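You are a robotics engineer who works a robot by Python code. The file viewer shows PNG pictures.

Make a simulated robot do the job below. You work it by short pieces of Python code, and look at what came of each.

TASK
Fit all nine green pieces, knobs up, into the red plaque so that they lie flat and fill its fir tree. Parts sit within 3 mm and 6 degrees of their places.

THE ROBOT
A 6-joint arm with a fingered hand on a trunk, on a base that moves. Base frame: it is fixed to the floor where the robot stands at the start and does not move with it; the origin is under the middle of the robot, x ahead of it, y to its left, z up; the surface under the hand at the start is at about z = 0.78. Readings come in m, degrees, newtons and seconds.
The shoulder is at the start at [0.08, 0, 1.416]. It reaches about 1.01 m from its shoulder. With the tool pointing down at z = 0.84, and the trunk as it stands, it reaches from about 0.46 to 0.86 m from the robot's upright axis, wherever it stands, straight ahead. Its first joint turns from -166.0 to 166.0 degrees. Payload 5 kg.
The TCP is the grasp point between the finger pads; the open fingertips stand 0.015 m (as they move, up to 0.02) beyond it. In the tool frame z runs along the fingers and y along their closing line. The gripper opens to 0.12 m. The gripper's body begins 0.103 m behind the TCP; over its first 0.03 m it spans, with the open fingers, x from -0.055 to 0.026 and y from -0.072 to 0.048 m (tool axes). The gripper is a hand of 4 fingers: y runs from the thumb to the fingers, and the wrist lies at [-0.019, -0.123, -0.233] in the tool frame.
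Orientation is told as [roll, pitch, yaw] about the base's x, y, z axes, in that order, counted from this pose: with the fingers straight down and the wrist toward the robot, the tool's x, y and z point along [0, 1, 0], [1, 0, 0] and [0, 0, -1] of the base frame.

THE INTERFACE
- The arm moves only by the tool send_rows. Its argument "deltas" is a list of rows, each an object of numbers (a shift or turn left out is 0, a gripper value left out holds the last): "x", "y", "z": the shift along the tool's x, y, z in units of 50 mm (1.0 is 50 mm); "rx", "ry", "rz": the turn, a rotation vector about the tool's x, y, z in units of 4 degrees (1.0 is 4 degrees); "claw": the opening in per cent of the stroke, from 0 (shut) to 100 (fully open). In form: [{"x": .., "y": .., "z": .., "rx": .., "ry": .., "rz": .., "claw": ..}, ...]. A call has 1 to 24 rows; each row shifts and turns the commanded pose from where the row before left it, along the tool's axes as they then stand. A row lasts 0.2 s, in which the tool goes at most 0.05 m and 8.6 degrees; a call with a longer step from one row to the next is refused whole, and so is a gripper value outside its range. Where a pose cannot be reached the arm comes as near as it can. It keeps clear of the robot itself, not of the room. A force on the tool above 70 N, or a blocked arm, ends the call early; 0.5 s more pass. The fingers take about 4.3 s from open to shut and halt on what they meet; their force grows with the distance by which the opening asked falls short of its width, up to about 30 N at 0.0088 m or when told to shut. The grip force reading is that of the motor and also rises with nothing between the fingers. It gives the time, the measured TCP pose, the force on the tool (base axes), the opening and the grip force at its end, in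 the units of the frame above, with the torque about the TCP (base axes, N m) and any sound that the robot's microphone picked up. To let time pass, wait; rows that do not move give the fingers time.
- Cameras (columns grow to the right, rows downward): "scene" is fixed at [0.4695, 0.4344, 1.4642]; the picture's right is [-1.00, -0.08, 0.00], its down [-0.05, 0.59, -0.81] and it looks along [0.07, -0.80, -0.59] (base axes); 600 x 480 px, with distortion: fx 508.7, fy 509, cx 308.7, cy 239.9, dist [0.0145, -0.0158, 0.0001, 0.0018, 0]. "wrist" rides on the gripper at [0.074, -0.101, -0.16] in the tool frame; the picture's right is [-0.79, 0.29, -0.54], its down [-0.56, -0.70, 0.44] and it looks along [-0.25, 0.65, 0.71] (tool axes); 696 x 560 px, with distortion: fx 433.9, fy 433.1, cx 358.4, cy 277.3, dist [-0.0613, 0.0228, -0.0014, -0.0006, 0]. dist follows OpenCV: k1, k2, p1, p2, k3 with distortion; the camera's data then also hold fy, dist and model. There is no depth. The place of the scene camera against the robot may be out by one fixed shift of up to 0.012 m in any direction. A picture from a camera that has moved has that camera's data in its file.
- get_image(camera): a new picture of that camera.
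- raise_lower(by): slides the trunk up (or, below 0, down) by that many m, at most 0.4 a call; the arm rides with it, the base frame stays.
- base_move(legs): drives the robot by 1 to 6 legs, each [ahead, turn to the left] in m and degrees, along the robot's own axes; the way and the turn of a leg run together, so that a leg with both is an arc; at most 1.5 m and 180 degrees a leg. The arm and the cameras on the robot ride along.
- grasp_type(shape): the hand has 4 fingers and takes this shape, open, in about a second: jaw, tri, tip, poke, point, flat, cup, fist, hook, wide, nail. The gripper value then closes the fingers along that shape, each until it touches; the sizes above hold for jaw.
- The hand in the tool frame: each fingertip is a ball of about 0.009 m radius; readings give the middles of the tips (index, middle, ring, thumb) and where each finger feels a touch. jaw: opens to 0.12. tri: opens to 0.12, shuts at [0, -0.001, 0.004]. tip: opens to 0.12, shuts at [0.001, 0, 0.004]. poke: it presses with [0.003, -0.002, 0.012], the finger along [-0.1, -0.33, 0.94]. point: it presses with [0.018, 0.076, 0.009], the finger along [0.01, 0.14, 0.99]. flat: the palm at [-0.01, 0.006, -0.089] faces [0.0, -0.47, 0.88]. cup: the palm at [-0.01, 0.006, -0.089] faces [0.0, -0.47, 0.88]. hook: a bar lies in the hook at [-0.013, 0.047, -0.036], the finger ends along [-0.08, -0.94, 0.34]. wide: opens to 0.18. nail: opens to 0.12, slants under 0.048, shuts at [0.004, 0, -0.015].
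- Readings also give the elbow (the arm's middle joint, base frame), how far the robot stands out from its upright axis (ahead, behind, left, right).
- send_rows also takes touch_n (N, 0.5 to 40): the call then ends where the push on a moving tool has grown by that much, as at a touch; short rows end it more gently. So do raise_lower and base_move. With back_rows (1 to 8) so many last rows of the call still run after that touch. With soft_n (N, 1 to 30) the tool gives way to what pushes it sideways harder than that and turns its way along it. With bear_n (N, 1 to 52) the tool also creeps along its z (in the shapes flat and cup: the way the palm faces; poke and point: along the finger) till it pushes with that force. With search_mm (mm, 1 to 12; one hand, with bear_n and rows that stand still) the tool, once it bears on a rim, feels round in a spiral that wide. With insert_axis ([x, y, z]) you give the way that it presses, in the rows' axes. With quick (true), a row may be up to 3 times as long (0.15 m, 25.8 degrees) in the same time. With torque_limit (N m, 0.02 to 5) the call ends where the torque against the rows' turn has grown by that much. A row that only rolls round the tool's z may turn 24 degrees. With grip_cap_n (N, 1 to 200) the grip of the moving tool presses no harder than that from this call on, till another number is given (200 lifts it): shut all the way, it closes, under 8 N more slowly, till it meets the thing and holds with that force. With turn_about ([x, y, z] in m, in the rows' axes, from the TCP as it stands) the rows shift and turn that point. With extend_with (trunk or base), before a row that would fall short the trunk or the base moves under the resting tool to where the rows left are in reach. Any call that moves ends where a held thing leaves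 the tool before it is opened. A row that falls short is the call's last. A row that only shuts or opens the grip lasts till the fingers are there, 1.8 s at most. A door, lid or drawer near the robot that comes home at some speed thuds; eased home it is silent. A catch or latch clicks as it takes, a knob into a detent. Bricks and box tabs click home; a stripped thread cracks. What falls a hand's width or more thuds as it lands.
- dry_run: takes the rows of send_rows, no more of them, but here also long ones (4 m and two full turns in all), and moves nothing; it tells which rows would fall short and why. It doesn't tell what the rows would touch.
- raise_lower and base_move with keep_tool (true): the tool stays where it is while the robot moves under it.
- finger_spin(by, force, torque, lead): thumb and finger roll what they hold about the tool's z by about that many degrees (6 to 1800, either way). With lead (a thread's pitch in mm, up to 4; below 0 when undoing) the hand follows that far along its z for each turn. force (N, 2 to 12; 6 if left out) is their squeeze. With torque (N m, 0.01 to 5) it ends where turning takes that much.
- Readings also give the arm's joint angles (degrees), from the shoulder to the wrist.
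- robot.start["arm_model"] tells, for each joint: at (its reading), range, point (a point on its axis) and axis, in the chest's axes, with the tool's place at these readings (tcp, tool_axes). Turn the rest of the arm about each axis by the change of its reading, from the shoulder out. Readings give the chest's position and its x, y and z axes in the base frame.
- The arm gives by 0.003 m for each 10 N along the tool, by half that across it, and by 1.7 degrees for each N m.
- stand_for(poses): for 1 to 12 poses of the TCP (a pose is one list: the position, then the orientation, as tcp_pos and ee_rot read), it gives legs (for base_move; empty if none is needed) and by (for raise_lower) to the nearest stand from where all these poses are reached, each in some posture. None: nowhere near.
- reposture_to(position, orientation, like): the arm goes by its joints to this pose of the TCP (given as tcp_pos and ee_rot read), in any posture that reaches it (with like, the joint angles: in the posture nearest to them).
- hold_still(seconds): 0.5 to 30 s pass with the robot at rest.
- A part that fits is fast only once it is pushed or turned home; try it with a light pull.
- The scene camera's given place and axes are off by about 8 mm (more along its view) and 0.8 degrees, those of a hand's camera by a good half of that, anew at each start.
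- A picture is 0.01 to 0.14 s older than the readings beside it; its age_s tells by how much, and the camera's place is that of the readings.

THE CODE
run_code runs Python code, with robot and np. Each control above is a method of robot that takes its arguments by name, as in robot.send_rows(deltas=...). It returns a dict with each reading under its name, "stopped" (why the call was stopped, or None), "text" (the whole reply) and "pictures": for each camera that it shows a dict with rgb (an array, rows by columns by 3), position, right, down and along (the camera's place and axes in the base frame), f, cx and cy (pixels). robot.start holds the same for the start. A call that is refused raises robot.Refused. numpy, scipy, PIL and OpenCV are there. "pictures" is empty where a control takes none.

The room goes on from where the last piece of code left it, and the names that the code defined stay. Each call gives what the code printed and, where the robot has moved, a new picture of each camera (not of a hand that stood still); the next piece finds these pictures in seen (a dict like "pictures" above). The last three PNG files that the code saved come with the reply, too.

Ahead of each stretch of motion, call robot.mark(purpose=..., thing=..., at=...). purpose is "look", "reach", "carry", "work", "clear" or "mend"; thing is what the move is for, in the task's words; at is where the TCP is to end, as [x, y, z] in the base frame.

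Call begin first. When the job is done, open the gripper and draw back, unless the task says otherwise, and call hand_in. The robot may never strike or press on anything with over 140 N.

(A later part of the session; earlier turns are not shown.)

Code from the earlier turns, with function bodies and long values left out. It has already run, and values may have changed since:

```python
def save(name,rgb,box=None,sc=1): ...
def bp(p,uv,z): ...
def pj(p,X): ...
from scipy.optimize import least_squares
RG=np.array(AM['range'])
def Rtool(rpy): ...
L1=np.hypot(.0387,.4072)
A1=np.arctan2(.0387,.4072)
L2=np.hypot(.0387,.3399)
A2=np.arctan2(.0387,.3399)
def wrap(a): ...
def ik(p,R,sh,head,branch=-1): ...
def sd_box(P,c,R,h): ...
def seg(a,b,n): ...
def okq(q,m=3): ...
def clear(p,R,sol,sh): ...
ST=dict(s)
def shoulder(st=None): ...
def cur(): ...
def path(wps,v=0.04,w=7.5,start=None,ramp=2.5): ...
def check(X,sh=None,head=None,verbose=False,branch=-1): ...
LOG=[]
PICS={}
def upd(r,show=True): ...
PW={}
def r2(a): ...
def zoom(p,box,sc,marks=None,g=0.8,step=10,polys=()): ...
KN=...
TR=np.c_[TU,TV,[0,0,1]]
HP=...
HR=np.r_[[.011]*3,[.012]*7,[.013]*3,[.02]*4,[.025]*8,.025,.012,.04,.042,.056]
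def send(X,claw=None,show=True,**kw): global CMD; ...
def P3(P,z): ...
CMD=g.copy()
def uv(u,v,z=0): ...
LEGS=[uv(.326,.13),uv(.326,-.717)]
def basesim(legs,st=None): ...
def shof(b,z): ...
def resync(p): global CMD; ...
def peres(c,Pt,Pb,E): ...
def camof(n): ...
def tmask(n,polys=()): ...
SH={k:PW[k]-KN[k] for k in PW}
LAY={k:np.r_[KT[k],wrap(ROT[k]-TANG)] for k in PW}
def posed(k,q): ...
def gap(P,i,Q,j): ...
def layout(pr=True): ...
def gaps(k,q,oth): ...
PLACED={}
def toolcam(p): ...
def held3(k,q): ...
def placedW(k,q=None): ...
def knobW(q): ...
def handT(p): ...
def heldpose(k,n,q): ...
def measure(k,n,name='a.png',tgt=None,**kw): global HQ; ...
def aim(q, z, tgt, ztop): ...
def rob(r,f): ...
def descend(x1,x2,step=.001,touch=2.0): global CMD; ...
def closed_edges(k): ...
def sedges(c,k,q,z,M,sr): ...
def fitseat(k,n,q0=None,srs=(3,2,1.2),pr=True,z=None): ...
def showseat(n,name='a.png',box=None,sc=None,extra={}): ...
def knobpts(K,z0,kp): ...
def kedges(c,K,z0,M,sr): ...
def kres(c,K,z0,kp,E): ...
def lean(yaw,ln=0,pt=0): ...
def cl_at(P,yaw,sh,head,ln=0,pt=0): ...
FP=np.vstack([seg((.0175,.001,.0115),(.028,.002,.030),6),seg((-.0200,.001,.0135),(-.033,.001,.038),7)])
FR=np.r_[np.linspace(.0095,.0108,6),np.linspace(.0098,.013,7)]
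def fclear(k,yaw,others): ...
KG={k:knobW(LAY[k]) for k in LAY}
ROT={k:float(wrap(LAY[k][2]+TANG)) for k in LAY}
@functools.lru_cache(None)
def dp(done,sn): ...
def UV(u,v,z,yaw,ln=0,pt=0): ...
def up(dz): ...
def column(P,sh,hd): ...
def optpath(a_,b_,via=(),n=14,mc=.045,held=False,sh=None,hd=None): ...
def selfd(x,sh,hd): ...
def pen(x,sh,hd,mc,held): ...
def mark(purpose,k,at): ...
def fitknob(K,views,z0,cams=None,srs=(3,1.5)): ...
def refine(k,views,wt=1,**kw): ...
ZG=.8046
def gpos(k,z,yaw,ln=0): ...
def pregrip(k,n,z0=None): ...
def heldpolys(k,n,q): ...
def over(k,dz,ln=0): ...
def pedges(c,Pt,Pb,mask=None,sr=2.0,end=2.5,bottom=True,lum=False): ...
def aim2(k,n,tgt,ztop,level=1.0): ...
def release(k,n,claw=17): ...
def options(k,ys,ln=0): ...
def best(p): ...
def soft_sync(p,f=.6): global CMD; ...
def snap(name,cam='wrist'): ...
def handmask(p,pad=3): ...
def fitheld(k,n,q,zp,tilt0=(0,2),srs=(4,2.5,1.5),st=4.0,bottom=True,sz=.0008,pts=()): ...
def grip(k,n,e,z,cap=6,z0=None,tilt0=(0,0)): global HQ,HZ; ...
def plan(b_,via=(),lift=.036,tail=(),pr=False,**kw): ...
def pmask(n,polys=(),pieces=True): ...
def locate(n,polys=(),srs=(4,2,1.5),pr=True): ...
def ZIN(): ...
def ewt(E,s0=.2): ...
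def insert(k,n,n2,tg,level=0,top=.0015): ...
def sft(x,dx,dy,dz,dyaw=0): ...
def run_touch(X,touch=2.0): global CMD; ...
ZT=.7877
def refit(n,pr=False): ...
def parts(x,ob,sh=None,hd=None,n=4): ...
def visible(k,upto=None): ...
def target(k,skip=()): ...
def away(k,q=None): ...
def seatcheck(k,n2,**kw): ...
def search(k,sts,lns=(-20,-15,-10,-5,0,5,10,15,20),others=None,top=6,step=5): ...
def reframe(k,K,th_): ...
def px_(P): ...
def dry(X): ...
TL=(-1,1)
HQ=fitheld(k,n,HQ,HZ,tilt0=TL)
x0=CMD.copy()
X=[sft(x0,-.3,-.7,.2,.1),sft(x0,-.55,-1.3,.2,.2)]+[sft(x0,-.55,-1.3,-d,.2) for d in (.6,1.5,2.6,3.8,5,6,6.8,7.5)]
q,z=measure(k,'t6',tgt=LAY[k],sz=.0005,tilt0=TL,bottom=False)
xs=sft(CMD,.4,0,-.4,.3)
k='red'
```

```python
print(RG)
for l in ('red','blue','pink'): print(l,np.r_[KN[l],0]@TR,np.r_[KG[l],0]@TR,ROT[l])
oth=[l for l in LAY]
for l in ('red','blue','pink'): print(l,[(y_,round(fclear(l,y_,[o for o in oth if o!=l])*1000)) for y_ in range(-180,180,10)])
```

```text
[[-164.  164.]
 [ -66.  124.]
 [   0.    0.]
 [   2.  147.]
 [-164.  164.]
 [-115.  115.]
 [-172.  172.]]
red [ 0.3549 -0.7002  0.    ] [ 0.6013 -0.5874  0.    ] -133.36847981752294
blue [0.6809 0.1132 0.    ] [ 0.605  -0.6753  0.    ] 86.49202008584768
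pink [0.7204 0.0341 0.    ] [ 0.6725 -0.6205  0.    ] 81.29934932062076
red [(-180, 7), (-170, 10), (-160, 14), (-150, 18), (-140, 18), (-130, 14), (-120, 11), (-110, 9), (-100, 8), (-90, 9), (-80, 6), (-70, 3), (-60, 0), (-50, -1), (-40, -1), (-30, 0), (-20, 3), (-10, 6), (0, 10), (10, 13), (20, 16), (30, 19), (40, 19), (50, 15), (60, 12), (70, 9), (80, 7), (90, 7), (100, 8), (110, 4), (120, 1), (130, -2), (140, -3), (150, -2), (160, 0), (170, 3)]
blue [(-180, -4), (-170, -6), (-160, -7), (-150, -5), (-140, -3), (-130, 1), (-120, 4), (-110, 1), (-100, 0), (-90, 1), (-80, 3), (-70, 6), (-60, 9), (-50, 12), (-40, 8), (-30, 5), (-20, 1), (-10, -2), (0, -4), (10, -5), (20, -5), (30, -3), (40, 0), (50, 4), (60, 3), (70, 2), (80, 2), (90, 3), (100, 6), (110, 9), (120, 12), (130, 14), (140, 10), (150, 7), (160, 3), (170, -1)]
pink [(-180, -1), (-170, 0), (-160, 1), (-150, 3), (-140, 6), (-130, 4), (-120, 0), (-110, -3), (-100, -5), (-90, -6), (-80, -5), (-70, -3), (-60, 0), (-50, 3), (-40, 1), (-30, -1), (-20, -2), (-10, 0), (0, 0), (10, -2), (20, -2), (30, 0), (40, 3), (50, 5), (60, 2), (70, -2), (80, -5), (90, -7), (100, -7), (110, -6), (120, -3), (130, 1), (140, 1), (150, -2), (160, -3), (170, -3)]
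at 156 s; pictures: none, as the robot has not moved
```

```python
def clx(P,yaw,sh,hd,ln=0,pt=0):
    R=Rtool([ln,pt,yaw]);P=np.array(P);so=ik(P,R,sh,hd)
    if not so or not okq(so[0]) or abs(so[0][0])>125: return (-1,'ik')
    c=clear(P,R,so,sh);q,E,W,Rf=so;ec=column(E[None],sh,hd)[0]-.085
    F=E+Rf@np.array([-.0387,0,-.09]);cam=P+R@[.078,-.111,-.171];dc=np.linalg.norm(seg(W,F,12)-cam,axis=1).min()-.02
    hc=(column(P+HP@R.T,sh,hd)-HR).min()
    return min(c,(float(ec),'elbow'),(float(dc),'camarm'),(float(hc),'column'))
def standok(sh,hd):
    ax=sh[:2]-.08*np.array([np.cos(np.radians(hd)),np.sin(np.radians(hd))])
    a_=np.radians(np.arange(0,360,6));O=np.vstack([np.c_[np.cos(a_),np.sin(a_)]*.298,[(i,j) for i in np.linspace(-.08,.08,5) for j in(-.338,.338)]])
    if min(np.linalg.norm(ax-l[:2]) for l in LEGS)<.3: return -1
    lc=min(sd_box(P3(O@r2(hd).T+ax,0),l,TR,np.array([.021,.021,1])).min() for l in LEGS)
    cu=(P3(np.array([[-.11,.13],[-.11,-.13],[-.29,.13],[-.29,-.13]])@r2(hd).T+ax,0)@TR)[:,0].max()
    return min(lc,.286-cu)
FC={l:{y_:fclear(l,y_,[o for o in LAY if o!=l]) for y_ in range(-180,180,5)} for l in ('red','blue','pink')}
def bestgrip(l,sh,hd,lns=(-10,0,10),fmin=.001,top=1):
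    out=[]
    for y_,fc in FC[l].items():
        if fc<fmin: continue
        for ln in lns:
            b=clx(np.r_[KG[l],.814],y_,sh,hd,ln)
            if b[0]<0: continue
            a_=clx(np.r_[KN[l],.8046],y_-ROT[l],sh,hd,ln)
            out.append((round(min(a_[0],b[0]),3),ln,'place',y_,round(b[0],3),b[1],'pick',round(float(wrap(y_-ROT[l]))),round(a_[0],3),a_[1],'fing',round(float(fc*1000),1)))
    return sorted(out,reverse=True)[:top]
shR,hdR=shoulder();print(standok(shR,hdR))
for dz in (0,.053):
    print(dz);[print('  ',o) for o in bestgrip('red',shR+[0,0,dz],hdR,(-10,-5,0,5,10),top=6)]
for u_,v_ in ((.335,-.285),(.36,-.3),(.33,-.35),(.26,-.36),(.2,-.38)):
    sh=uv(u_,v_,1.56);print(u_,v_,standok(sh,-10))
    for l in FC: [print('  ',l,o) for o in bestgrip(l,sh,-10,fmin=-.0005 if l=='pink' else .001,top=2)]
```

```text
0.017415640029151445
0
   (0.013, -10, 'place', 115, 0.058, 'mush', 'pick', -112, 0.013, 'elbow', 'fing', 2.4)
   (0.011, 10, 'place', 65, 0.041, 'camarm', 'pick', -162, 0.011, 'glue', 'fing', 10.1)
   (0.011, 10, 'place', 60, 0.039, 'camarm', 'pick', -167, 0.011, 'glue', 'fing', 11.7)
   (0.01, -5, 'place', 105, 0.061, 'mush', 'pick', -122, 0.01, 'glue', 'fing', 6.1)
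   (0.009, 5, 'place', 65, 0.038, 'glue', 'pick', -162, 0.009, 'glue', 'fing', 10.1)
   (0.009, -10, 'place', 110, 0.059, 'mush', 'pick', -117, 0.009, 'glue', 'fing', 4.2)
0.053
   (0.015, 5, 'place', -65, 0.026, 'card', 'pick', 68, 0.015, 'glue', 'fing', 1.7)
   (0.015, -10, 'place', 115, 0.058, 'mush', 'pick', -112, 0.015, 'glue', 'fing', 2.4)
   (0.015, -10, 'place', 30, 0.036, 'glue', 'pick', 163, 0.015, 'glue', 'fing', 19.5)
   (0.014, 5, 'place', -70, 0.016, 'card', 'pick', 63, 0.014, 'glue', 'fing', 3.2)
   (0.014, -5, 'place', 110, 0.06, 'mush', 'pick', -117, 0.014, 'glue', 'fing', 4.2)
   (0.011, 10, 'place', 65, 0.054, 'glue', 'pick', -162, 0.011, 'glue', 'fing', 10.1)
0.335 -0.285 0.055999999999999966
   red (0.042, -10, 'place', 0, 0.043, 'card', 'pick', 133, 0.042, 'glue', 'fing', 9.6)
   red (0.038, -10, 'place', 5, 0.05, 'glue', 'pick', 138, 0.038, 'glue', 'fing', 11.4)
   blue (0.044, -10, 'place', 60, 0.046, 'glue', 'pick', -26, 0.044, 'card', 'fing', 3.4)
   blue (0.034, -10, 'place', 55, 0.034, 'glue', 'pick', -31, 0.052, 'card', 'fing', 4.6)
   pink (0.02, 10, 'place', -5, 0.064, 'glue', 'pick', -86, 0.02, 'card', 'fing', 0.8)
   pink (0.014, -10, 'place', 30, 0.046, 'glue', 'pick', -51, 0.014, 'card', 'fing', 0.2)
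0.36 -0.3 0.05799999999999994
   red (0.042, -10, 'place', 0, 0.043, 'card', 'pick', 133, 0.042, 'glue', 'fing', 9.6)
   red (0.038, -10, 'place', 5, 0.05, 'glue', 'pick', 138, 0.038, 'glue', 'fing', 11.4)
   blue (0.039, -10, 'place', 60, 0.046, 'glue', 'pick', -26, 0.039, 'card', 'fing', 3.4)
   blue (0.034, -10, 'place', 55, 0.034, 'glue', 'pick', -31, 0.049, 'card', 'fing', 4.6)
   pink (0.017, 10, 'place', -5, 0.063, 'glue', 'pick', -86, 0.017, 'card', 'fing', 0.8)
   pink (0.011, -10, 'place', 30, 0.046, 'glue', 'pick', -51, 0.011, 'card', 'fing', 0.2)
0.33 -0.35 0.008000000000000021
   red (0.042, -10, 'place', 0, 0.043, 'card', 'pick', 133, 0.042, 'glue', 'fing', 9.6)
   red (0.038, -10, 'place', 5, 0.05, 'glue', 'pick', 138, 0.038, 'glue', 'fing', 11.4)
   blue (0.034, 10, 'place', 45, 0.067, 'glue', 'pick', -41, 0.034, 'card', 'fing', 2.1)
   blue (0.034, 0, 'place', 60, 0.068, 'glue', 'pick', -26, 0.034, 'card', 'fing', 3.4)
   pink (0.005, -10, 'place', 50, 0.035, 'glue', 'pick', -31, 0.005, 'card', 'fing', 5.5)
   pink (-0.005, 0, 'place', 35, 0.056, 'glue', 'pick', -46, -0.005, 'card', 'fing', 1.5)
0.26 -0.36 0.044999999999999984
   red (0.042, -10, 'place', 0, 0.043, 'card', 'pick', 133, 0.042, 'glue', 'fing', 9.6)
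   red (0.038, -10, 'place', 5, 0.05, 'glue', 'pick', 138, 0.038, 'glue', 'fing', 11.4)
   blue (-1, 10, 'place', -20, 0.035, 'glue', 'pick', -106, -1, 'ik', 'fing', 1.3)
   blue (-1, 10, 'place', -25, 0.029, 'glue', 'pick', -111, -1, 'ik', 'fing', 3.0)
   pink (-0.015, 0, 'place', 55, 0.07, 'wall', 'pick', -26, -0.015, 'card', 'fing', 3.6)
   pink (-1, 10, 'place', 30, 0.057, 'wall', 'pick', -51, -1, 'ik', 'fing', 0.2)
0.2 -0.38 0.06819999672180324
   red (0.042, -10, 'place', 0, 0.043, 'card', 'pick', 133, 0.042, 'glue', 'fing', 9.6)
   red (0.04, 0, 'place', -175, 0.04, 'card', 'pick', -42, 0.048, 'glue', 'fing', 8.5)
   blue (-1, 10, 'place', -20, 0.036, 'glue', 'pick', -106, -1, 'ik', 'fing', 1.3)
   blue (-1, 10, 'place', -25, 0.029, 'glue', 'pick', -111, -1, 'ik', 'fing', 3.0)
   pink (-1, 10, 'place', 0, 0.061, 'glue', 'pick', -81, -1, 'ik', 'fing', -0.4)
   pink (-1, 10, 'place', -5, 0.056, 'glue', 'pick', -86, -1, 'ik', 'fing', 0.8)
at 156 s; pictures: none, as the robot has not moved
```

```python
import time;t_0=time.time()
def bg(l,sh,hd,ys,lns,pts=(0,),top=1):
    out=[]
    for y_ in ys:
        for ln in lns:
          for pt in pts:
            b=clx(np.r_[KG[l],.814],y_,sh,hd,ln,pt)
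            if b[0]<0: continue
            a_=clx(np.r_[KN[l],.8046],y_-ROT[l],sh,hd,ln,pt)
            qs=[round(ik(np.r_[P_,z_],Rtool([ln,pt,yy]),sh,hd)[0][3]) for P_,z_,yy in ((KG[l],.814,y_),(KN[l],.8046,y_-ROT[l]))] if a_[0]>-1 else None
            out.append((round(min(a_[0],b[0]),3),ln,pt,'place',y_,round(b[0],3),b[1],'pick',round(float(wrap(y_-ROT[l]))),round(a_[0],3),a_[1],'fing',round(float(fclear(l,y_,[o for o in LAY if o!=l])*1000),1),'elb',qs))
    return sorted(out,key=lambda o:-o[0])[:top]
for u_ in (.31,.335,.36,.38):
  for v_ in (-.22,-.24,-.26,-.28,-.30):
    sh=uv(u_,v_,1.56);print(u_,v_,round(standok(sh,-10),3),bg('pink',sh,-10,(40,45,50,55),range(-25,26,5)))
print(time.time()-t_0);print(FP,FR)
```

```text
0.31 -0.22 -0.005 [(0.021, -20, 0, 'place', 40, 0.021, 'glue', 'pick', -41, 0.021, 'wall', 'fing', 3.1, 'elb', [39, 40])]
0.31 -0.24 0.011 [(0.021, -20, 0, 'place', 40, 0.021, 'glue', 'pick', -41, 0.021, 'wall', 'fing', 3.1, 'elb', [46, 32])]
0.31 -0.26 0.031 [(0.016, -15, 0, 'place', 40, 0.026, 'glue', 'pick', -41, 0.016, 'card', 'fing', 3.1, 'elb', [47, 37])]
0.31 -0.28 0.051 [(0.023, -15, 0, 'place', 40, 0.026, 'glue', 'pick', -41, 0.023, 'wall', 'fing', 3.1, 'elb', [53, 28])]
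0.31 -0.3 0.058 [(0.011, -10, 0, 'place', 40, 0.034, 'glue', 'pick', -41, 0.011, 'card', 'fing', 3.1, 'elb', [53, 32])]
0.335 -0.22 -0.009 [(0.018, -25, 0, 'place', 40, 0.02, 'glue', 'pick', -41, 0.018, 'wall', 'fing', 3.1, 'elb', [47, 35])]
0.335 -0.24 0.011 [(0.02, -20, 0, 'place', 40, 0.021, 'glue', 'pick', -41, 0.02, 'card', 'fing', 3.1, 'elb', [50, 40])]
0.335 -0.26 0.031 [(0.021, -20, 0, 'place', 40, 0.021, 'glue', 'pick', -41, 0.021, 'wall', 'fing', 3.1, 'elb', [55, 32])]
0.335 -0.28 0.051 [(0.012, -15, 0, 'place', 40, 0.026, 'glue', 'pick', -41, 0.012, 'card', 'fing', 3.1, 'elb', [56, 37])]
0.335 -0.3 0.058 [(0.023, -15, 0, 'place', 40, 0.026, 'glue', 'pick', -41, 0.023, 'card', 'fing', 3.1, 'elb', [61, 27])]
0.36 -0.22 -0.009 [(0.018, -25, 0, 'place', 40, 0.02, 'glue', 'pick', -41, 0.018, 'card', 'fing', 3.1, 'elb', [51, 42])]
0.36 -0.24 0.011 [(0.018, -25, 0, 'place', 40, 0.02, 'glue', 'pick', -41, 0.018, 'wall', 'fing', 3.1, 'elb', [56, 35])]
0.36 -0.26 0.031 [(0.015, -20, 0, 'place', 40, 0.021, 'glue', 'pick', -41, 0.015, 'card', 'fing', 3.1, 'elb', [58, 40])]
0.36 -0.28 0.051 [(0.021, -20, 0, 'place', 40, 0.021, 'glue', 'pick', -41, 0.021, 'wall', 'fing', 3.1, 'elb', [63, 31])]
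0.36 -0.3 0.058 [(0.012, -20, 0, 'place', 45, 0.012, 'glue', 'pick', -36, 0.021, 'wall', 'fing', 4.9, 'elb', [64, 27])]
0.38 -0.22 -0.007 [(0.01, -25, 0, 'place', 40, 0.02, 'glue', 'pick', -41, 0.01, 'card', 'fing', 3.1, 'elb', [53, 47])]
0.38 -0.24 0.011 [(0.016, -25, 0, 'place', 40, 0.02, 'glue', 'pick', -41, 0.016, 'card', 'fing', 3.1, 'elb', [58, 41])]
0.38 -0.26 0.031 [(0.018, -25, 0, 'place', 40, 0.02, 'glue', 'pick', -41, 0.018, 'wall', 'fing', 3.1, 'elb', [62, 32])]
0.38 -0.28 0.051 [(0.016, -20, 0, 'place', 40, 0.021, 'glue', 'pick', -41, 0.016, 'card', 'fing', 3.1, 'elb', [64, 37])]
0.38 -0.3 0.058 [(0.021, -20, 0, 'place', 40, 0.021, 'glue', 'pick', -41, 0.021, 'wall', 'fing', 3.1, 'elb', [68, 27])]
0.44463300704956055
[[ 0.0175  0.001   0.0115]
 [ 0.0196  0.0012  0.0152]
 [ 0.0217  0.0014  0.0189]
 [ 0.0238  0.0016  0.0226]
 [ 0.0259  0.0018  0.0263]
 [ 0.028   0.002   0.03  ]
 [-0.02    0.001   0.0135]
 [-0.0222  0.001   0.0176]
 [-0.0243  0.001   0.0217]
 [-0.0265  0.001   0.0258]
 [-0.0287  0.001   0.0298]
 [-0.0308  0.001   0.0339]
 [-0.033   0.001   0.038 ]] [0.0095 0.0098 0.01   0.0103 0.0105 0.0108 0.0098 0.0103 0.0109 0.0114
 0.0119 0.0125 0.013 ]
at 156 s; pictures: none, as the robot has not moved
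```

```python
print(np.degrees(A1+A2),L1,L2)
for u_ in (.29,.31,.33,.35):
  for v_ in (-.255,-.27,-.285):
    sh=uv(u_,v_,1.56);print(u_,v_,round(standok(sh,-10),3));
    for l,ys in (('pink',(35,40,45,50)),('pink',(-8,-5,-2,0)),('blue',(48,51,54,57,60,65))): print('   ',l,bg(l,sh,-10,ys,np.arange(-20,21,2.5).tolist()))
```

```text
11.924598364590253 0.4090348762636262 0.3420960391469039
0.29 -0.255 0.03
    pink [(0.023, -12.5, 0, 'place', 35, 0.036, 'glue', 'pick', -46, 0.023, 'card', 'fing', 1.5, 'elb', [43, 32])]
    pink [(0.032, 12.5, 0, 'place', -8, 0.063, 'glue', 'pick', -89, 0.032, 'card', 'fing', 0.1, 'elb', [38, 26])]
    blue [(-1, -20.0, 0, 'place', 48, 0.002, 'glue', 'pick', -38, -1, 'ik', 'fing', 3.1, 'elb', None)]
0.29 -0.27 0.044
    pink [(0.018, -10.0, 0, 'place', 35, 0.039, 'glue', 'pick', -46, 0.018, 'card', 'fing', 1.5, 'elb', [44, 32])]
    pink [(0.026, 15.0, 0, 'place', -5, 0.065, 'glue', 'pick', -86, 0.026, 'card', 'fing', 0.8, 'elb', [35, 26])]
    blue [(-1, -20.0, 0, 'place', 48, 0.002, 'glue', 'pick', -38, -1, 'ik', 'fing', 3.1, 'elb', None)]
0.29 -0.285 0.058
    pink [(0.014, -7.5, 0, 'place', 35, 0.042, 'glue', 'pick', -46, 0.014, 'card', 'fing', 1.5, 'elb', [46, 32])]
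    pink [(0.022, 17.5, 0, 'place', -2, 0.07, 'wall', 'pick', -83, 0.022, 'card', 'fing', 0.1, 'elb', [31, 26])]
    blue [(-1, -20.0, 0, 'place', 48, 0.002, 'glue', 'pick', -38, -1, 'ik', 'fing', 3.1, 'elb', None)]
0.31 -0.255 0.026
    pink [(0.024, -15.0, 0, 'place', 35, 0.034, 'glue', 'pick', -46, 0.024, 'wall', 'fing', 1.5, 'elb', [50, 33])]
    pink [(0.033, 7.5, 0, 'place', -8, 0.066, 'glue', 'pick', -89, 0.033, 'wall', 'fing', 0.1, 'elb', [51, 28])]
    blue [(-1, -20.0, 0, 'place', 48, 0.002, 'glue', 'pick', -38, -1, 'ik', 'fing', 3.1, 'elb', None)]
0.31 -0.27 0.041
    pink [(0.019, -12.5, 0, 'place', 35, 0.036, 'glue', 'pick', -46, 0.019, 'card', 'fing', 1.5, 'elb', [51, 33])]
    pink [(0.028, 12.5, 0, 'place', -8, 0.061, 'glue', 'pick', -89, 0.028, 'card', 'fing', 0.1, 'elb', [48, 27])]
    blue [(-1, -20.0, 0, 'place', 48, 0.002, 'glue', 'pick', -38, -1, 'ik', 'fing', 3.1, 'elb', None)]
0.31 -0.285 0.056
    pink [(0.014, -10.0, 0, 'place', 35, 0.039, 'glue', 'pick', -46, 0.014, 'card', 'fing', 1.5, 'elb', [52, 33])]
    pink [(0.022, 15.0, 0, 'place', -5, 0.062, 'glue', 'pick', -86, 0.022, 'card', 'fing', 0.8, 'elb', [45, 26])]
    blue [(0.031, -7.5, 0, 'place', 51, 0.031, 'glue', 'pick', -35, 0.061, 'card', 'fing', 4.1, 'elb', [26, 27])]
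0.33 -0.255 0.026
    pink [(0.022, -17.5, 0, 'place', 35, 0.032, 'glue', 'pick', -46, 0.022, 'wall', 'fing', 1.5, 'elb', [55, 34])]
    pink [(0.028, 0.0, 0, 'place', 0, 0.065, 'card', 'pick', -81, 0.028, 'card', 'fing', -0.4, 'elb', [58, 34])]
    blue [(0.015, -15.0, 0, 'place', 51, 0.015, 'glue', 'pick', -35, 0.062, 'wall', 'fing', 4.1, 'elb', [26, 28])]
0.33 -0.27 0.041
    pink [(0.022, -17.5, 0, 'place', 35, 0.032, 'glue', 'pick', -46, 0.022, 'wall', 'fing', 1.5, 'elb', [58, 25])]
    pink [(0.031, 7.5, 0, 'place', -8, 0.065, 'glue', 'pick', -89, 0.031, 'card', 'fing', 0.1, 'elb', [57, 29])]
    blue [(0.03, -15.0, 0, 'place', 57, 0.03, 'glue', 'pick', -29, 0.062, 'wall', 'fing', 4.1, 'elb', [27, 28])]
0.33 -0.285 0.056
    pink [(0.024, -15.0, 0, 'place', 35, 0.034, 'glue', 'pick', -46, 0.024, 'wall', 'fing', 1.5, 'elb', [60, 25])]
    pink [(0.025, 12.5, 0, 'place', -8, 0.06, 'glue', 'pick', -89, 0.025, 'card', 'fing', 0.1, 'elb', [55, 27])]
    blue [(0.051, -15.0, 0, 'place', 65, 0.051, 'glue', 'pick', -21, 0.055, 'card', 'fing', 2.4, 'elb', [26, 32])]
0.35 -0.255 0.026
    pink [(0.021, -20.0, 0, 'place', 35, 0.032, 'glue', 'pick', -46, 0.021, 'wall', 'fing', 1.5, 'elb', [59, 33])]
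    pink [(0.021, -2.5, 0, 'place', 0, 0.055, 'card', 'pick', -81, 0.021, 'wall', 'fing', -0.4, 'elb', [63, 37])]
    blue [(0.025, -20.0, 0, 'place', 57, 0.025, 'glue', 'pick', -29, 0.061, 'wall', 'fing', 4.1, 'elb', [28, 27])]
0.35 -0.27 0.041
    pink [(0.022, -17.5, 0, 'place', 35, 0.032, 'glue', 'pick', -46, 0.022, 'wall', 'fing', 1.5, 'elb', [61, 34])]
    pink [(0.025, 5.0, 0, 'place', -8, 0.06, 'card', 'pick', -89, 0.025, 'wall', 'fing', 0.1, 'elb', [63, 33])]
    blue [(0.046, -20.0, 0, 'place', 65, 0.046, 'glue', 'pick', -21, 0.06, 'card', 'fing', 2.4, 'elb', [26, 31])]
0.35 -0.285 0.056
    pink [(0.02, -15.0, 0, 'place', 35, 0.034, 'glue', 'pick', -46, 0.02, 'card', 'fing', 1.5, 'elb', [62, 34])]
    pink [(0.03, 2.5, 0, 'place', -2, 0.061, 'card', 'pick', -83, 0.03, 'card', 'fing', 0.1, 'elb', [65, 29])]
    blue [(0.048, -17.5, 0, 'place', 65, 0.048, 'glue', 'pick', -21, 0.058, 'card', 'fing', 2.4, 'elb', [34, 30])]
at 156 s; pictures: none, as the robot has not moved
```

```python
def bg2(l,sh,hd,ys,lns,emin=29,top=1): return [o for o in bg(l,sh,hd,ys,lns,top=999) if o[-1] and min(o[-1])>=emin][:top]
LNS=np.arange(-15,16,1.5).tolist()
for u_ in (.345,.36,.375):
  for v_ in (-.27,-.28,-.29,-.30):
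    sh=uv(u_,v_,1.56);print(u_,v_,round(standok(sh,-10),3));
    for l,ys in (('pink',(-8,-5,-2)),('blue',(50,53,56,60))): print('   ',l,bg2(l,sh,-10,ys,LNS))
sh=uv(.36,-.285,1.56)
for ln in (0,-5,-10): print(ln,*bg('red',sh,-10,range(-10,70,5),[ln],top=3),sep='\n')
parts(np.r_[KN['pink'],.8046,3,0,-86],'card',sh,-10);parts(np.r_[KN['pink'],.8046,3,0,-86],'wall',sh,-10,2)
```

```text
0.345 -0.27 0.041
    pink [(0.027, 6.0, 0, 'place', -8, 0.064, 'card', 'pick', -89, 0.027, 'card', 'fing', 0.1, 'elb', [61, 33])]
    blue [(0.03, -13.5, 0, 'place', 56, 0.03, 'glue', 'pick', -30, 0.053, 'card', 'fing', 4.3, 'elb', [30, 36])]
0.345 -0.28 0.051
    pink [(0.03, 4.5, 0, 'place', -5, 0.064, 'card', 'pick', -86, 0.03, 'wall', 'fing', 0.8, 'elb', [63, 29])]
    blue [(0.042, -12.0, 0, 'place', 60, 0.042, 'glue', 'pick', -26, 0.046, 'card', 'fing', 3.4, 'elb', [29, 39])]
0.345 -0.29 0.061
    pink [(0.022, 6.0, 0, 'place', -2, 0.067, 'glue', 'pick', -83, 0.022, 'card', 'fing', 0.1, 'elb', [62, 30])]
    blue [(0.043, -10.5, 0, 'place', 60, 0.045, 'glue', 'pick', -26, 0.043, 'card', 'fing', 3.4, 'elb', [33, 38])]
0.345 -0.3 0.058
    pink [(0.018, 9.0, 0, 'place', -2, 0.065, 'glue', 'pick', -83, 0.018, 'card', 'fing', 0.1, 'elb', [61, 29])]
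    blue [(0.045, -10.5, 0, 'place', 60, 0.045, 'glue', 'pick', -26, 0.046, 'card', 'fing', 3.4, 'elb', [38, 33])]
0.36 -0.27 0.041
    pink [(0.023, 0.0, 0, 'place', -2, 0.053, 'card', 'pick', -83, 0.023, 'card', 'fing', 0.1, 'elb', [66, 36])]
    blue [(0.038, -15.0, 0, 'place', 60, 0.038, 'glue', 'pick', -26, 0.046, 'card', 'fing', 3.4, 'elb', [30, 40])]
0.36 -0.28 0.051
    pink [(0.026, 3.0, 0, 'place', -5, 0.056, 'card', 'pick', -86, 0.026, 'wall', 'fing', 0.8, 'elb', [66, 33])]
    blue [(0.041, -12.0, 0, 'place', 60, 0.042, 'glue', 'pick', -26, 0.041, 'card', 'fing', 3.4, 'elb', [33, 42])]
0.36 -0.29 0.061
    pink [(0.029, 4.5, 0, 'place', -5, 0.059, 'card', 'pick', -86, 0.029, 'card', 'fing', 0.8, 'elb', [67, 30])]
    blue [(0.042, -12.0, 0, 'place', 60, 0.042, 'glue', 'pick', -26, 0.043, 'card', 'fing', 3.4, 'elb', [38, 38])]
0.36 -0.3 0.058
    pink [(0.021, 6.0, 0, 'place', -2, 0.063, 'card', 'pick', -83, 0.021, 'card', 'fing', 0.1, 'elb', [66, 31])]
    blue [(0.042, -12.0, 0, 'place', 60, 0.042, 'glue', 'pick', -26, 0.047, 'card', 'fing', 3.4, 'elb', [42, 33])]
0.375 -0.27 0.041
    pink [(0.019, 3.0, 0, 'place', -8, 0.048, 'card', 'pick', -89, 0.019, 'card', 'fing', 0.1, 'elb', [67, 38])]
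    blue [(0.038, -15.0, 0, 'place', 60, 0.038, 'glue', 'pick', -26, 0.04, 'card', 'fing', 3.4, 'elb', [33, 42])]
0.375 -0.28 0.051
    pink [(0.022, 0.0, 0, 'place', -2, 0.048, 'card', 'pick', -83, 0.022, 'card', 'fing', 0.1, 'elb', [69, 36])]
    blue [(0.039, -13.5, 0, 'place', 60, 0.04, 'glue', 'pick', -26, 0.039, 'card', 'fing', 3.4, 'elb', [37, 42])]
0.375 -0.29 0.061
    pink [(0.026, 3.0, 0, 'place', -5, 0.051, 'card', 'pick', -86, 0.026, 'wall', 'fing', 0.8, 'elb', [69, 33])]
    blue [(0.04, -13.5, 0, 'place', 60, 0.04, 'glue', 'pick', -26, 0.042, 'card', 'fing', 3.4, 'elb', [41, 37])]
0.375 -0.3 0.058
    pink [(0.029, 4.5, 0, 'place', -5, 0.054, 'card', 'pick', -86, 0.029, 'card', 'fing', 0.8, 'elb', [70, 29])]
    blue [(0.042, -12.0, 0, 'place', 60, 0.042, 'glue', 'pick', -26, 0.042, 'card', 'fing', 3.4, 'elb', [44, 36])]
0
(0.023, 0, 0, 'place', -10, 0.045, 'glue', 'pick', 123, 0.023, 'glue', 'fing', 6.1, 'elb', [82, 43])
(0.019, 0, 0, 'place', -5, 0.041, 'glue', 'pick', 128, 0.019, 'glue', 'fing', 7.8, 'elb', [80, 46])
(0.016, 0, 0, 'place', 0, 0.038, 'glue', 'pick', 133, 0.016, 'glue', 'fing', 9.6, 'elb', [78, 49])
-5
(0.032, -5, 0, 'place', -10, 0.032, 'card', 'pick', 123, 0.036, 'glue', 'fing', 6.1, 'elb', [85, 39])
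(0.032, -5, 0, 'place', -5, 0.044, 'card', 'pick', 128, 0.032, 'glue', 'fing', 7.8, 'elb', [83, 42])
(0.029, -5, 0, 'place', 0, 0.046, 'glue', 'pick', 133, 0.029, 'glue', 'fing', 9.6, 'elb', [82, 45])
-10
(0.042, -10, 0, 'place', 0, 0.043, 'card', 'pick', 133, 0.042, 'glue', 'fing', 9.6, 'elb', [84, 38])
(0.038, -10, 0, 'place', 5, 0.05, 'glue', 'pick', 138, 0.038, 'glue', 'fing', 11.4, 'elb', [83, 41])
(0.034, -10, 0, 'place', 10, 0.044, 'glue', 'pick', 143, 0.034, 'glue', 'fing', 13.1, 'elb', [81, 44])
34 hand 4 0.056 [ 0.551 -0.096  1.131] [0.559 0.001 1.131] 0.03
33 hand 3 0.056 [ 0.582 -0.065  1.108] [0.585 0.038 1.108] 0.031
35 hand 5 0.056 [ 0.52  -0.127  1.155] [ 0.534 -0.035  1.155] 0.054
32 hand 2 0.056 [ 0.613 -0.033  1.084] [0.61  0.074 1.084] 0.056
25 hand [ 0.078 -0.111 -0.171] 0.025 [0.776 0.024 0.979] [0.76  0.158 0.979] 0.027
17 hand [ 0.005  0.025 -0.1  ] 0.025 [ 0.717 -0.116  0.905] [0.726 0.01  0.905] 0.061
at 156 s; pictures: none, as the robot has not moved
```

```python
import io,contextlib
def quiet(f,*a_,**kw):
    with contextlib.redirect_stdout(io.StringIO()): return f(*a_,**kw)
SC=uv(.362,-.287,1.56);B0=np.array(ST['robot x, y, heading']);print(B0,ST['chest position'])
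def endof(legs,b=B0):
    x_,y_,h=b
    for d,t in legs:
        ch=d*np.sinc(t/360);x_+=ch*np.cos(np.radians(h+t/2));y_+=ch*np.sin(np.radians(h+t/2));h+=t
    return np.array([x_,y_,h])
for hf in (-10,0,10,20):
  for t1_ in (None,):
    o=least_squares(lambda v:(shof(endof([(v[0],v[1]),(v[2],hf-B0[2]-v[1])]),1.56)-SC)[:2].tolist()+[v[0]*.002,v[2]*.002,v[1]*.002*.003,(hf-B0[2]-v[1])*.002*.003],[-.1,60,.15],x_scale=[.1,30,.1])
    v=o.x;legs=[(v[0],v[1]),(v[2],hf-B0[2]-v[1])];print(hf,np.round(legs,3).tolist());Bs=basesim(legs);print('  ',min(standok(shof(b,1.5),b[2]) for b in Bs),standok(shof(Bs[-1],1.5),Bs[-1][2]))
  for t1_ in (40,60,80,100):
    o=least_squares(lambda v:(shof(endof([(v[0],t1_),(v[1],hf-B0[2]-t1_)]),1.56)-SC)[:2],[-.1,.15]);v=o.x;legs=[(v[0],t1_),(v[1],hf-B0[2]-t1_)];Bs=quiet(basesim,legs)
    print('   ',np.round(legs,3).tolist(),[int(1000*standok(shof(b,1.5),b[2])) for b in Bs[::5]])
print([ (l.get('t'),l.get('robot x, y, heading')) for l in LOG if l.get('robot x, y, heading')][:14])
```

```text
[  0.0912  -0.4397 -72.2   ] [0.0916, -0.4378, 1.5058]
-10 [[-0.257, 66.939], [0.329, -4.739]]
base end [  0.228  -0.332 -10.   ] leg clearance 0.02
   0.025019728231871093 0.058000174582508335
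    [[-0.296, 40.0], [0.339, 22.2]] [24, 57, 94, 131, 121, 126, 124, 129, 155, 133, 112, 92, 76, 65, 62, 59]
    [[-0.268, 60.0], [0.333, 2.2]] [24, 55, 86, 118, 148, 143, 159, 213, 224, 198, 175, 146, 111, 80, 60, 58]
    [[-0.233, 80.0], [0.319, -17.8]] [24, 48, 77, 102, 126, 149, 168, 184, 165, 143, 122, 103, 87, 77, 67, 56]
    [[-0.189, 100.0], [0.299, -37.8]] [21, 43, 65, 83, 100, 116, 100, 84, 93, 90, 86, 83, 80, 77, 75, 54]
0 [[-0.186, 63.898], [0.271, 8.302]]
base end [ 0.227 -0.345  0.   ] leg clearance 0.018
   0.023261624166580477 0.05535319359608414
    [[-0.222, 40.0], [0.283, 32.2]] [22, 46, 74, 102, 127, 137, 138, 134, 136, 126, 116, 106, 97, 67, 54, 56]
    [[-0.192, 60.0], [0.273, 12.2]] [23, 43, 66, 88, 109, 130, 149, 167, 176, 155, 137, 98, 66, 53, 55, 56]
    [[-0.156, 80.0], [0.258, -7.8]] [22, 36, 56, 72, 90, 103, 115, 121, 94, 75, 61, 56, 55, 56, 54, 55]
    [[-0.114, 100.0], [0.237, -27.8]] [20, 32, 45, 57, 66, 73, 47, 42, 43, 44, 45, 48, 49, 49, 50, 52]
10 [[-0.127, 63.292], [0.229, 18.908]]
base end [ 0.228 -0.359 10.   ] leg clearance 0.017
   0.02149474752318957 0.036660739018165966
    [[-0.163, 40.0], [0.245, 42.2]] [21, 38, 58, 78, 97, 116, 135, 151, 145, 137, 117, 99, 57, 33, 36, 37]
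    [[-0.132, 60.0], [0.232, 22.2]] [21, 34, 49, 64, 79, 93, 106, 117, 122, 106, 80, 41, 33, 37, 34, 30]
    [[-0.096, 80.0], [0.214, 2.2]] [21, 28, 40, 50, 60, 68, 76, 75, 39, 27, 30, 31, 28, 28, 32, 29]
    [[-0.055, 100.0], [0.192, -17.8]] [18, 23, 29, 35, 40, 44, 8, 11, 8, 6, 14, 18, 13, 16, 24, 31]
20 [[-0.077, 63.703], [0.199, 28.497]]
base end [ 0.231 -0.373 20.   ] leg clearance 0.004
   0.004372847763588053 0.02354607055179786
    [[-0.115, 40.0], [0.218, 52.2]] [20, 31, 44, 59, 73, 85, 99, 112, 116, 96, 80, 65, 8, 18, 15, 18]
    [[-0.083, 60.0], [0.202, 32.2]] [20, 27, 36, 45, 55, 63, 72, 79, 81, 69, 31, 9, 15, 9, 6, 23]
    [[-0.047, 80.0], [0.183, 12.2]] [20, 21, 26, 33, 35, 43, 43, 37, 0, 1, 9, 8, 4, 0, 12, 33]
    [[-0.007, 100.0], [0.16, -7.8]] [17, 17, 16, 16, 16, 16, -17, -13, -8, -11, -14, -5, 4, 18, 32, 35]
[(0.9, [-0.0011, -0.001, -0.1]), (4.0, [-0.0011, -0.001, -0.1]), (8.3, [-0.0011, -0.001, -0.1]), (10.8, [-0.0011, -0.001, -0.1]), (12.2, [-0.0011, -0.001, -0.1]), (13.2, [-0.0011, -0.001, -0.1]), (15.0, [-0.0011, -0.001, -0.1]), (16.0, [-0.0011, -0.001, -0.1]), (17.6, [-0.0011, -0.001, -0.1]), (22.6, [-0.0011, -0.001, -0.1]), (43.3, [0.0912, -0.4398, -72.2]), (47.4, [0.0912, -0.4397, -72.2]), (48.8, [0.0912, -0.4397, -72.2]), (51.3, [0.0912, -0.4397, -72.2])]
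at 156 s; pictures: none, as the robot has not moved
```

```python
o=least_squares(lambda v:(shof(endof([(v[0],72),(v[1],0)]),1.56)-SC)[:2],[-.1,.15]);LG=[(o.x[0],72),(o.x[1],0)];Bs=basesim(LG);print(LG)
def ride(x_,b0,b1):
    dh=b1[2]-b0[2];return np.r_[r2(dh)@(x_[:2]-b0[:2])+b1[:2],x_[2:5],x_[5]+dh]
xe=UV(.68,.07,1.10,10)
def res_(y):
    x_=xe+y*[.04,.04,.04,9,9,9]
    return np.concatenate([pen(ride(x_,Bs[-1],b),shof(b,1.56),b[2],.06,False)[0][:-2] for b in [B0,*Bs[3::4]]]+[y*[.5,.5,1,.3,.3,.3]])
y_=least_squares(res_,np.zeros(6)).x;xe=xe+y_*[.04,.04,.04,9,9,9];xL=ride(xe,Bs[-1],B0)
print(xe[:3]@TR,xe[3:],xL[:3]@TR,xL[3:],selfd(xe,shof(Bs[-1],1.56),Bs[-1][2]))
print([(int(c_2[0]*1000),c_2[1]) for b in [B0,*Bs[3::4]] for x_ in [ride(xe,Bs[-1],b)] for c_2 in [cl_at(x_[:3],x_[5],shof(b,1.56),b[2],x_[3],x_[4])]])
```

```text
base end [ 0.227 -0.345 -0.2  ] leg clearance 0.018
[(np.float64(-0.1726801251340407), 72), (np.float64(0.265822183628208), 0)]
[0.6809 0.0742 1.1242] [-0.4151 -1.1433  9.6175] [ 0.6455 -0.6796  1.1242] [ -0.4151  -1.1433 -62.3825] (array([-46.,   6.,   0., 125., -22., -98.,  26.]), np.float64(0.248), np.float64(0.116))
[(116, 'wall'), (92, 'wall'), (78, 'wall'), (75, 'wall'), (83, 'wall'), (89, 'card'), (72, 'card'), (63, 'card'), (65, 'card'), (84, 'card'), (141, 'card'), (124, 'card'), (110, 'card'), (101, 'card'), (97, 'card'), (90, 'card'), (89, 'card'), (95, 'card'), (106, 'card'), (86, 'wall'), (59, 'wall')]
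at 156 s; pictures: none, as the robot has not moved
```

```python
mark('clear','teal',up(.055))
r=upd(robot.raise_lower(by=.055),True);print(ST['chest position'],r['text'][:200])
resync(snap('m1'))
k='blue';mark('reach',k,gpos(k,ZG,-26,-12))
X=path([xL],.04,8,start=CMD);assert check(X);tx=dry(X);print(tx);assert 'every row' in tx
r=send(X,claw=20);print(ST['chest position'],ST['robot x, y, heading'])
```

```text
t 157.1 | stopped None | tcp_pos [0.591, -0.7409, 0.8672] | ee_rot [0.2, -0.4, 1.0] | contact_force [-0.4, -0.4, 0.3] | width 0.0194 | gripper_force 0.0 {}
[0.0914, -0.4382, 1.5612] t: 157.1
tcp_pos: [0.591, -0.7409, 0.8672]
ee_rot: [0.2, -0.4, 1.0]
contact_force: [-0.4, -0.4, 0.3]
torque: [0.0, 0.0, 0.0]
width: 0.0194
gripper_force: 0.0
shape: tip
fingertips: [[0.0009, 0.0201, 0
CMD [ 0.5901 -0.7408  0.8677  0.2015 -0.4215  1.0369]
rows 10 clear (0.038, 'wall', 0) limits ok True qmin [-46.   0.   0.  81. -22. -98. -41.] qmax [-37.   7.   0. 125.  24. -58.  26.]
every row is in reach
t 159.6 | stopped None | tcp_pos [0.5161, -0.7815, 1.1239] | ee_rot [-0.2, -1.4, -62.1] | contact_force [-0.3, -0.3, -0.2] | width 0.0228 | gripper_force 0.1 {"joints allow a turn about the tool's z of": [40.0, -100.0]}
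[0.0913, -0.438, 1.5612] [0.0912, -0.4397, -72.2]
at 160 s; pictures: scene, wrist
```

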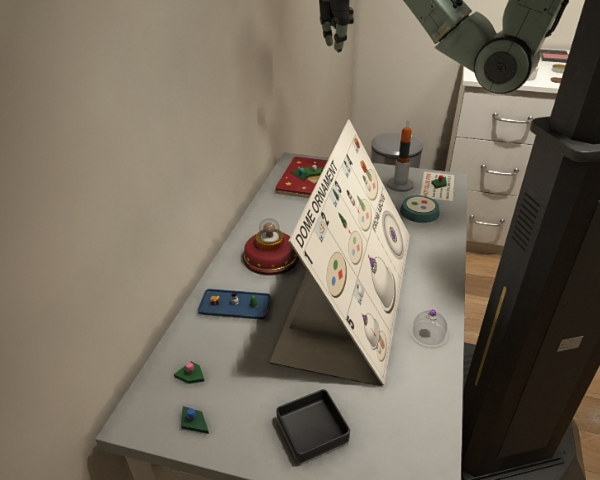

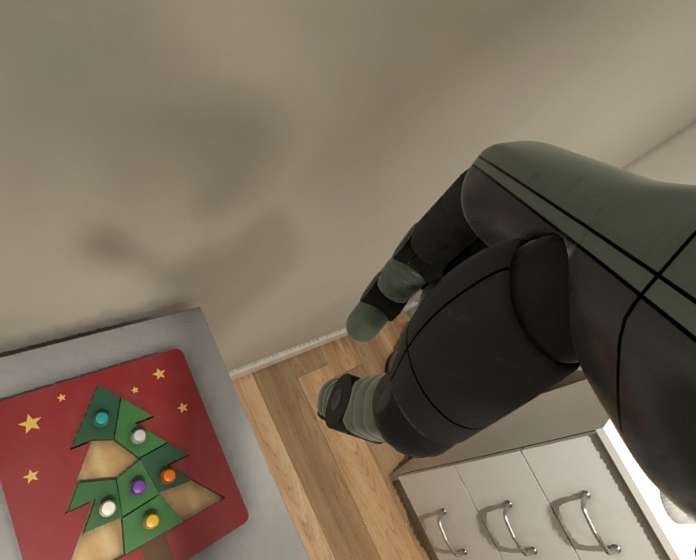

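```python
snap('m2')
save('a.png',np.hstack([PICS['p1']['rgb'],PICS['o1']['rgb']]))
print(bp(camof('p1'),[[205,150],[340,178],[420,140]],0),bp(camof('o1'),[[130,335]],0),endof(LG[:1]))
```

```text
[[-0.5355  0.3037  0.    ]
 [-0.4372  0.8036  0.    ]
 [-0.6778  1.4219  0.    ]] [[ 0.0834 -0.0938  0.    ]] [-0.0392 -0.3443 -0.2   ]
at 160 s; pictures: a.png
```

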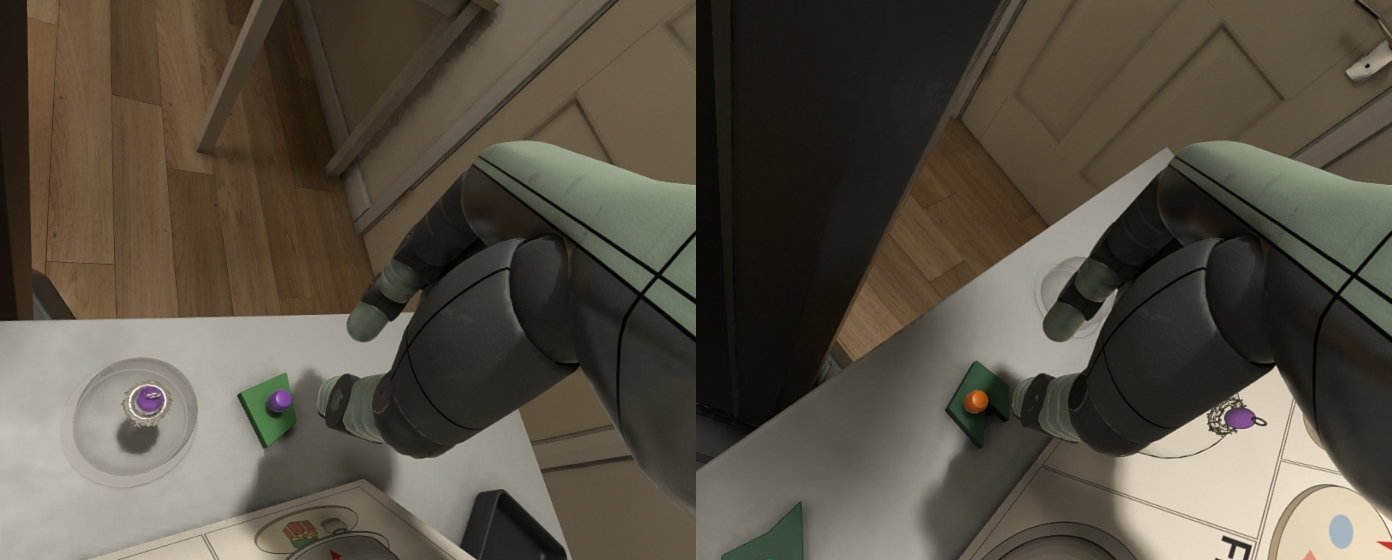

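```python
r=upd(robot.base_move(legs=[[round(float(LG[0][0]),4),72]]),True);B1=np.array(ST['robot x, y, heading']);print(B1)
assert not r['stopped']
o=least_squares(lambda v:(shof(endof([(v[0],v[1])],B1),1.56)-SC)[:2],[.26,0]);L2_=[(float(o.x[0]),float(o.x[1]))];print(L2_);Bs=basesim(L2_);xc=cur()
cs=[(int(c_2[0]*1000),c_2[1]) for b in Bs[3::4] for x_ in [ride(xc,B1,b)] for c_2 in [cl_at(x_[:3],x_[5],shof(b,1.56),b[2],x_[3],x_[4])]];print(cs,standok(shof(Bs[-1],1.5),Bs[-1][2]))
assert min(cs)[0]>35 and abs(o.x[1])<7
r=upd(robot.base_move(legs=[[round(L2_[0][0],4),round(L2_[0][1],2)]]),True);print(ST['robot x, y, heading']);sh,hd=shoulder();print(sh@TR,hd);resync(snap('b0'))
```

```text
t 163.5 | stopped None | tcp_pos [0.4228, -0.0516, 1.1228] | ee_rot [-0.3, -1.3, 8.9] | contact_force [-0.7, -0.1, -0.5] | width 0.0228 | gripper_force 0.0 {}
[-0.0413 -0.3402 -0.9   ]
[(0.2680037590883989, 0.044379663105720904)]
base end [ 0.227 -0.344 -0.856] leg clearance 0.057
[(116, 'card'), (102, 'card'), (93, 'card'), (90, 'card'), (83, 'card'), (83, 'card'), (91, 'card'), (103, 'card'), (78, 'wall'), (51, 'wall')] 0.05675774260890671
t 165.7 | stopped None | tcp_pos [0.684, -0.0564, 1.1246] | ee_rot [-0.3, -1.4, 9.1] | contact_force [-0.5, -0.8, -0.2] | width 0.0228 | gripper_force 0.1 {}
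[0.2238, -0.3425, -0.9]
[ 0.3558 -0.2888  1.5615] -0.9
CMD [ 0.6838 -0.0561  1.1243 -0.3081 -1.4144  9.051 ]
at 166 s; pictures: scene, wrist
```

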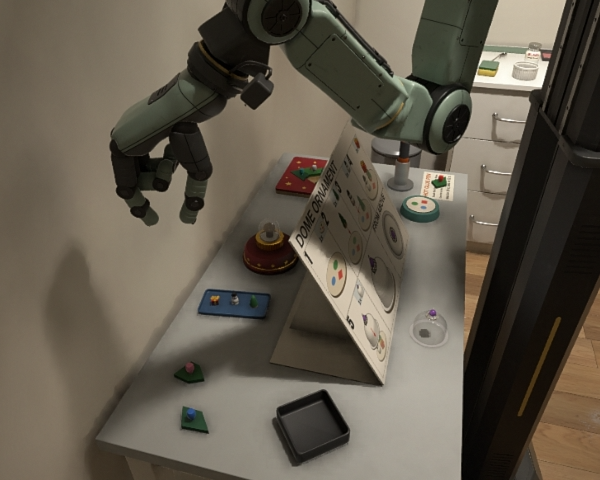

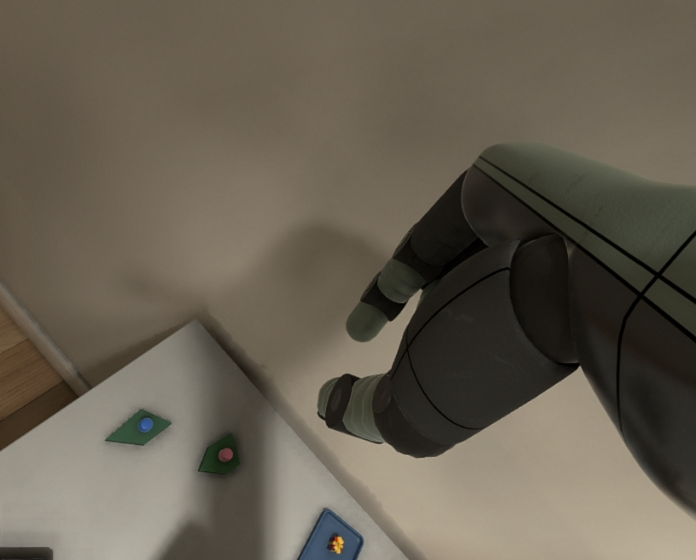

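```python
c=camof('b0');save('a.png',zoom(PICS['b0'],(90,390,260,490),7,None,.55,0,polys=[pj(c,P3(PW[l],ZT)) for l in ('blue','pink')]))
print(*bg2('blue',sh,hd,(47,50,53,56,60),LNS,top=8),sep='\n');print(*bg2('blue',sh,hd,(47,50,53,56,60),[0,-3,-6],top=4,emin=26),sep='\n')
print(*bg2('pink',sh,hd,(-8,-5,-2),LNS,top=4,emin=27),sep='\n');print(*bg2('pink',sh,hd,(35,40,45),LNS,top=3,emin=27),sep='\n')
print(np.round(SH['blue']*1000,1).tolist(),np.round(SH['pink']*1000,1).tolist())
```

```text
(0.042, -12.0, 0, 'place', 60, 0.042, 'glue', 'pick', -26, 0.045, 'card', 'fing', 3.4, 'elb', [36, 37])
(0.04, -13.5, 0, 'place', 60, 0.04, 'glue', 'pick', -26, 0.052, 'card', 'fing', 3.4, 'elb', [37, 33])
(0.04, -10.5, 0, 'place', 60, 0.045, 'glue', 'pick', -26, 0.04, 'card', 'fing', 3.4, 'elb', [34, 40])
(0.038, -9.0, 0, 'place', 56, 0.038, 'glue', 'pick', -30, 0.042, 'card', 'fing', 4.3, 'elb', [36, 39])
(0.037, -6.0, 0, 'place', 53, 0.038, 'glue', 'pick', -33, 0.037, 'card', 'fing', 4.8, 'elb', [34, 42])
(0.037, -7.5, 0, 'place', 56, 0.042, 'glue', 'pick', -30, 0.037, 'card', 'fing', 4.3, 'elb', [34, 42])
(0.036, -4.5, 0, 'place', 50, 0.036, 'glue', 'pick', -36, 0.037, 'card', 'fing', 3.8, 'elb', [34, 42])
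(0.035, -7.5, 0, 'place', 53, 0.035, 'glue', 'pick', -33, 0.041, 'card', 'fing', 4.8, 'elb', [36, 39])
(0.037, -6, 0, 'place', 53, 0.038, 'glue', 'pick', -33, 0.037, 'card', 'fing', 4.8, 'elb', [34, 42])
(0.034, -3, 0, 'place', 47, 0.034, 'glue', 'pick', -39, 0.037, 'card', 'fing', 2.8, 'elb', [34, 41])
(0.033, -3, 0, 'place', 50, 0.04, 'glue', 'pick', -36, 0.033, 'card', 'fing', 3.8, 'elb', [31, 44])
(0.033, -6, 0, 'place', 56, 0.045, 'glue', 'pick', -30, 0.033, 'card', 'fing', 4.3, 'elb', [31, 44])
(0.03, 7.5, 0, 'place', -8, 0.064, 'card', 'pick', -89, 0.03, 'card', 'fing', 0.1, 'elb', [64, 27])
(0.03, 4.5, 0, 'place', -5, 0.061, 'card', 'pick', -86, 0.03, 'wall', 'fing', 0.8, 'elb', [66, 27])
(0.03, 3.0, 0, 'place', -2, 0.06, 'card', 'pick', -83, 0.03, 'card', 'fing', 0.1, 'elb', [66, 29])
(0.026, 6.0, 0, 'place', -5, 0.063, 'card', 'pick', -86, 0.026, 'card', 'fing', 0.8, 'elb', [64, 30])
(0.021, -15.0, 0, 'place', 35, 0.034, 'glue', 'pick', -46, 0.021, 'card', 'fing', 1.5, 'elb', [63, 33])
(0.013, -13.5, 0, 'place', 35, 0.035, 'glue', 'pick', -46, 0.013, 'card', 'fing', 1.5, 'elb', [62, 37])
(0.009, -15.0, 0, 'place', 40, 0.026, 'glue', 'pick', -41, 0.009, 'card', 'fing', 3.1, 'elb', [60, 38])
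[[13.0, 14.1], [20.4, -20.0], [-11.8, -12.5], [-29.4, 19.3]] [[26.6, 6.7], [4.8, -21.6], [-11.4, -14.3], [-25.0, 11.3], [-0.7, 18.3]]
at 166 s; pictures: a.png
```

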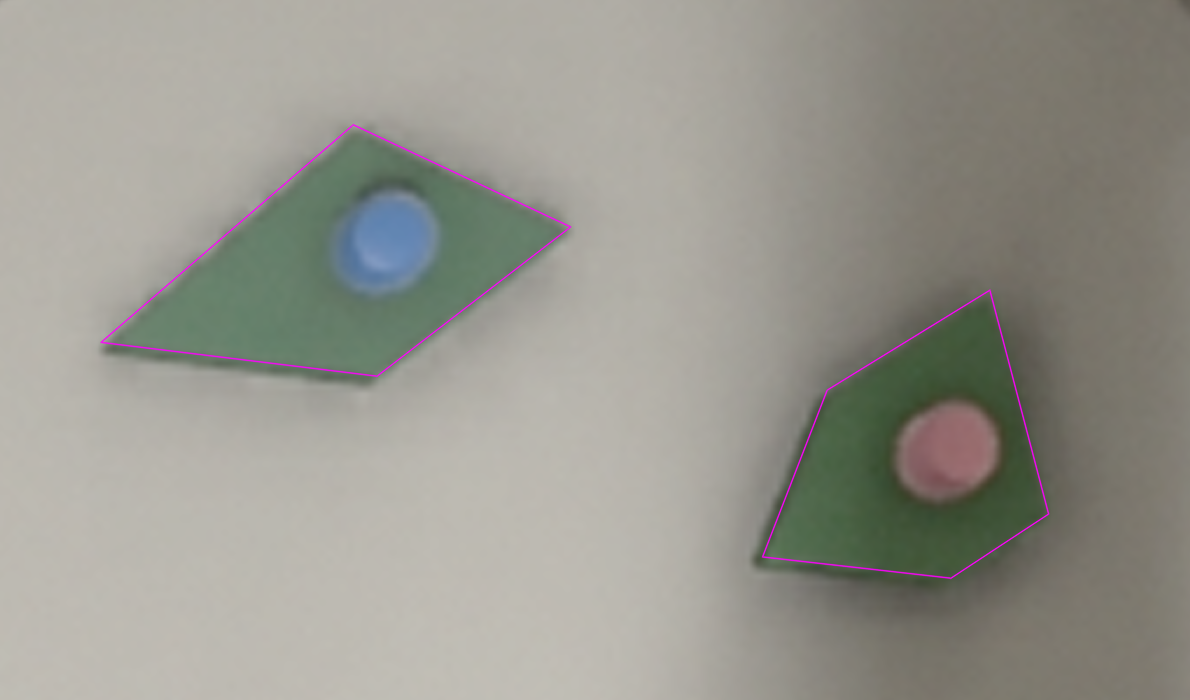

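```python
k='blue';YW=-31.5;LN=-6
X=plan(gpos(k,.87,YW,LN),lift=0,tail=[gpos(k,.85,YW,LN)],pr=True,n=8);print(dry([*X,gpos(k,ZG-.002,YW,LN)]))
```

```text
rows 10 clear (0.042, 'card', 9) limits ok True qmin [-56.   5.   0.  58. -38. -97.  28.] qmax [-46.  20.   0. 124. -23. -83.  90.]
every row is in reach
clr [58, 59, 60, 62, 61, 61, 59, 50, 44, 41] cam 0.116
[[  0.683   0.066   1.114  -0.489  -1.221   7.398]
 [  0.685   0.079   1.056  -1.55   -0.307  -1.942]
 [  0.685   0.093   0.987  -2.968   0.227 -12.875]
 [  0.684   0.105   0.918  -4.668   0.201 -23.814]
 [  0.682   0.112   0.861  -6.      0.    -31.5  ]]
every row is in reach
at 166 s; pictures: scene, wrist
```

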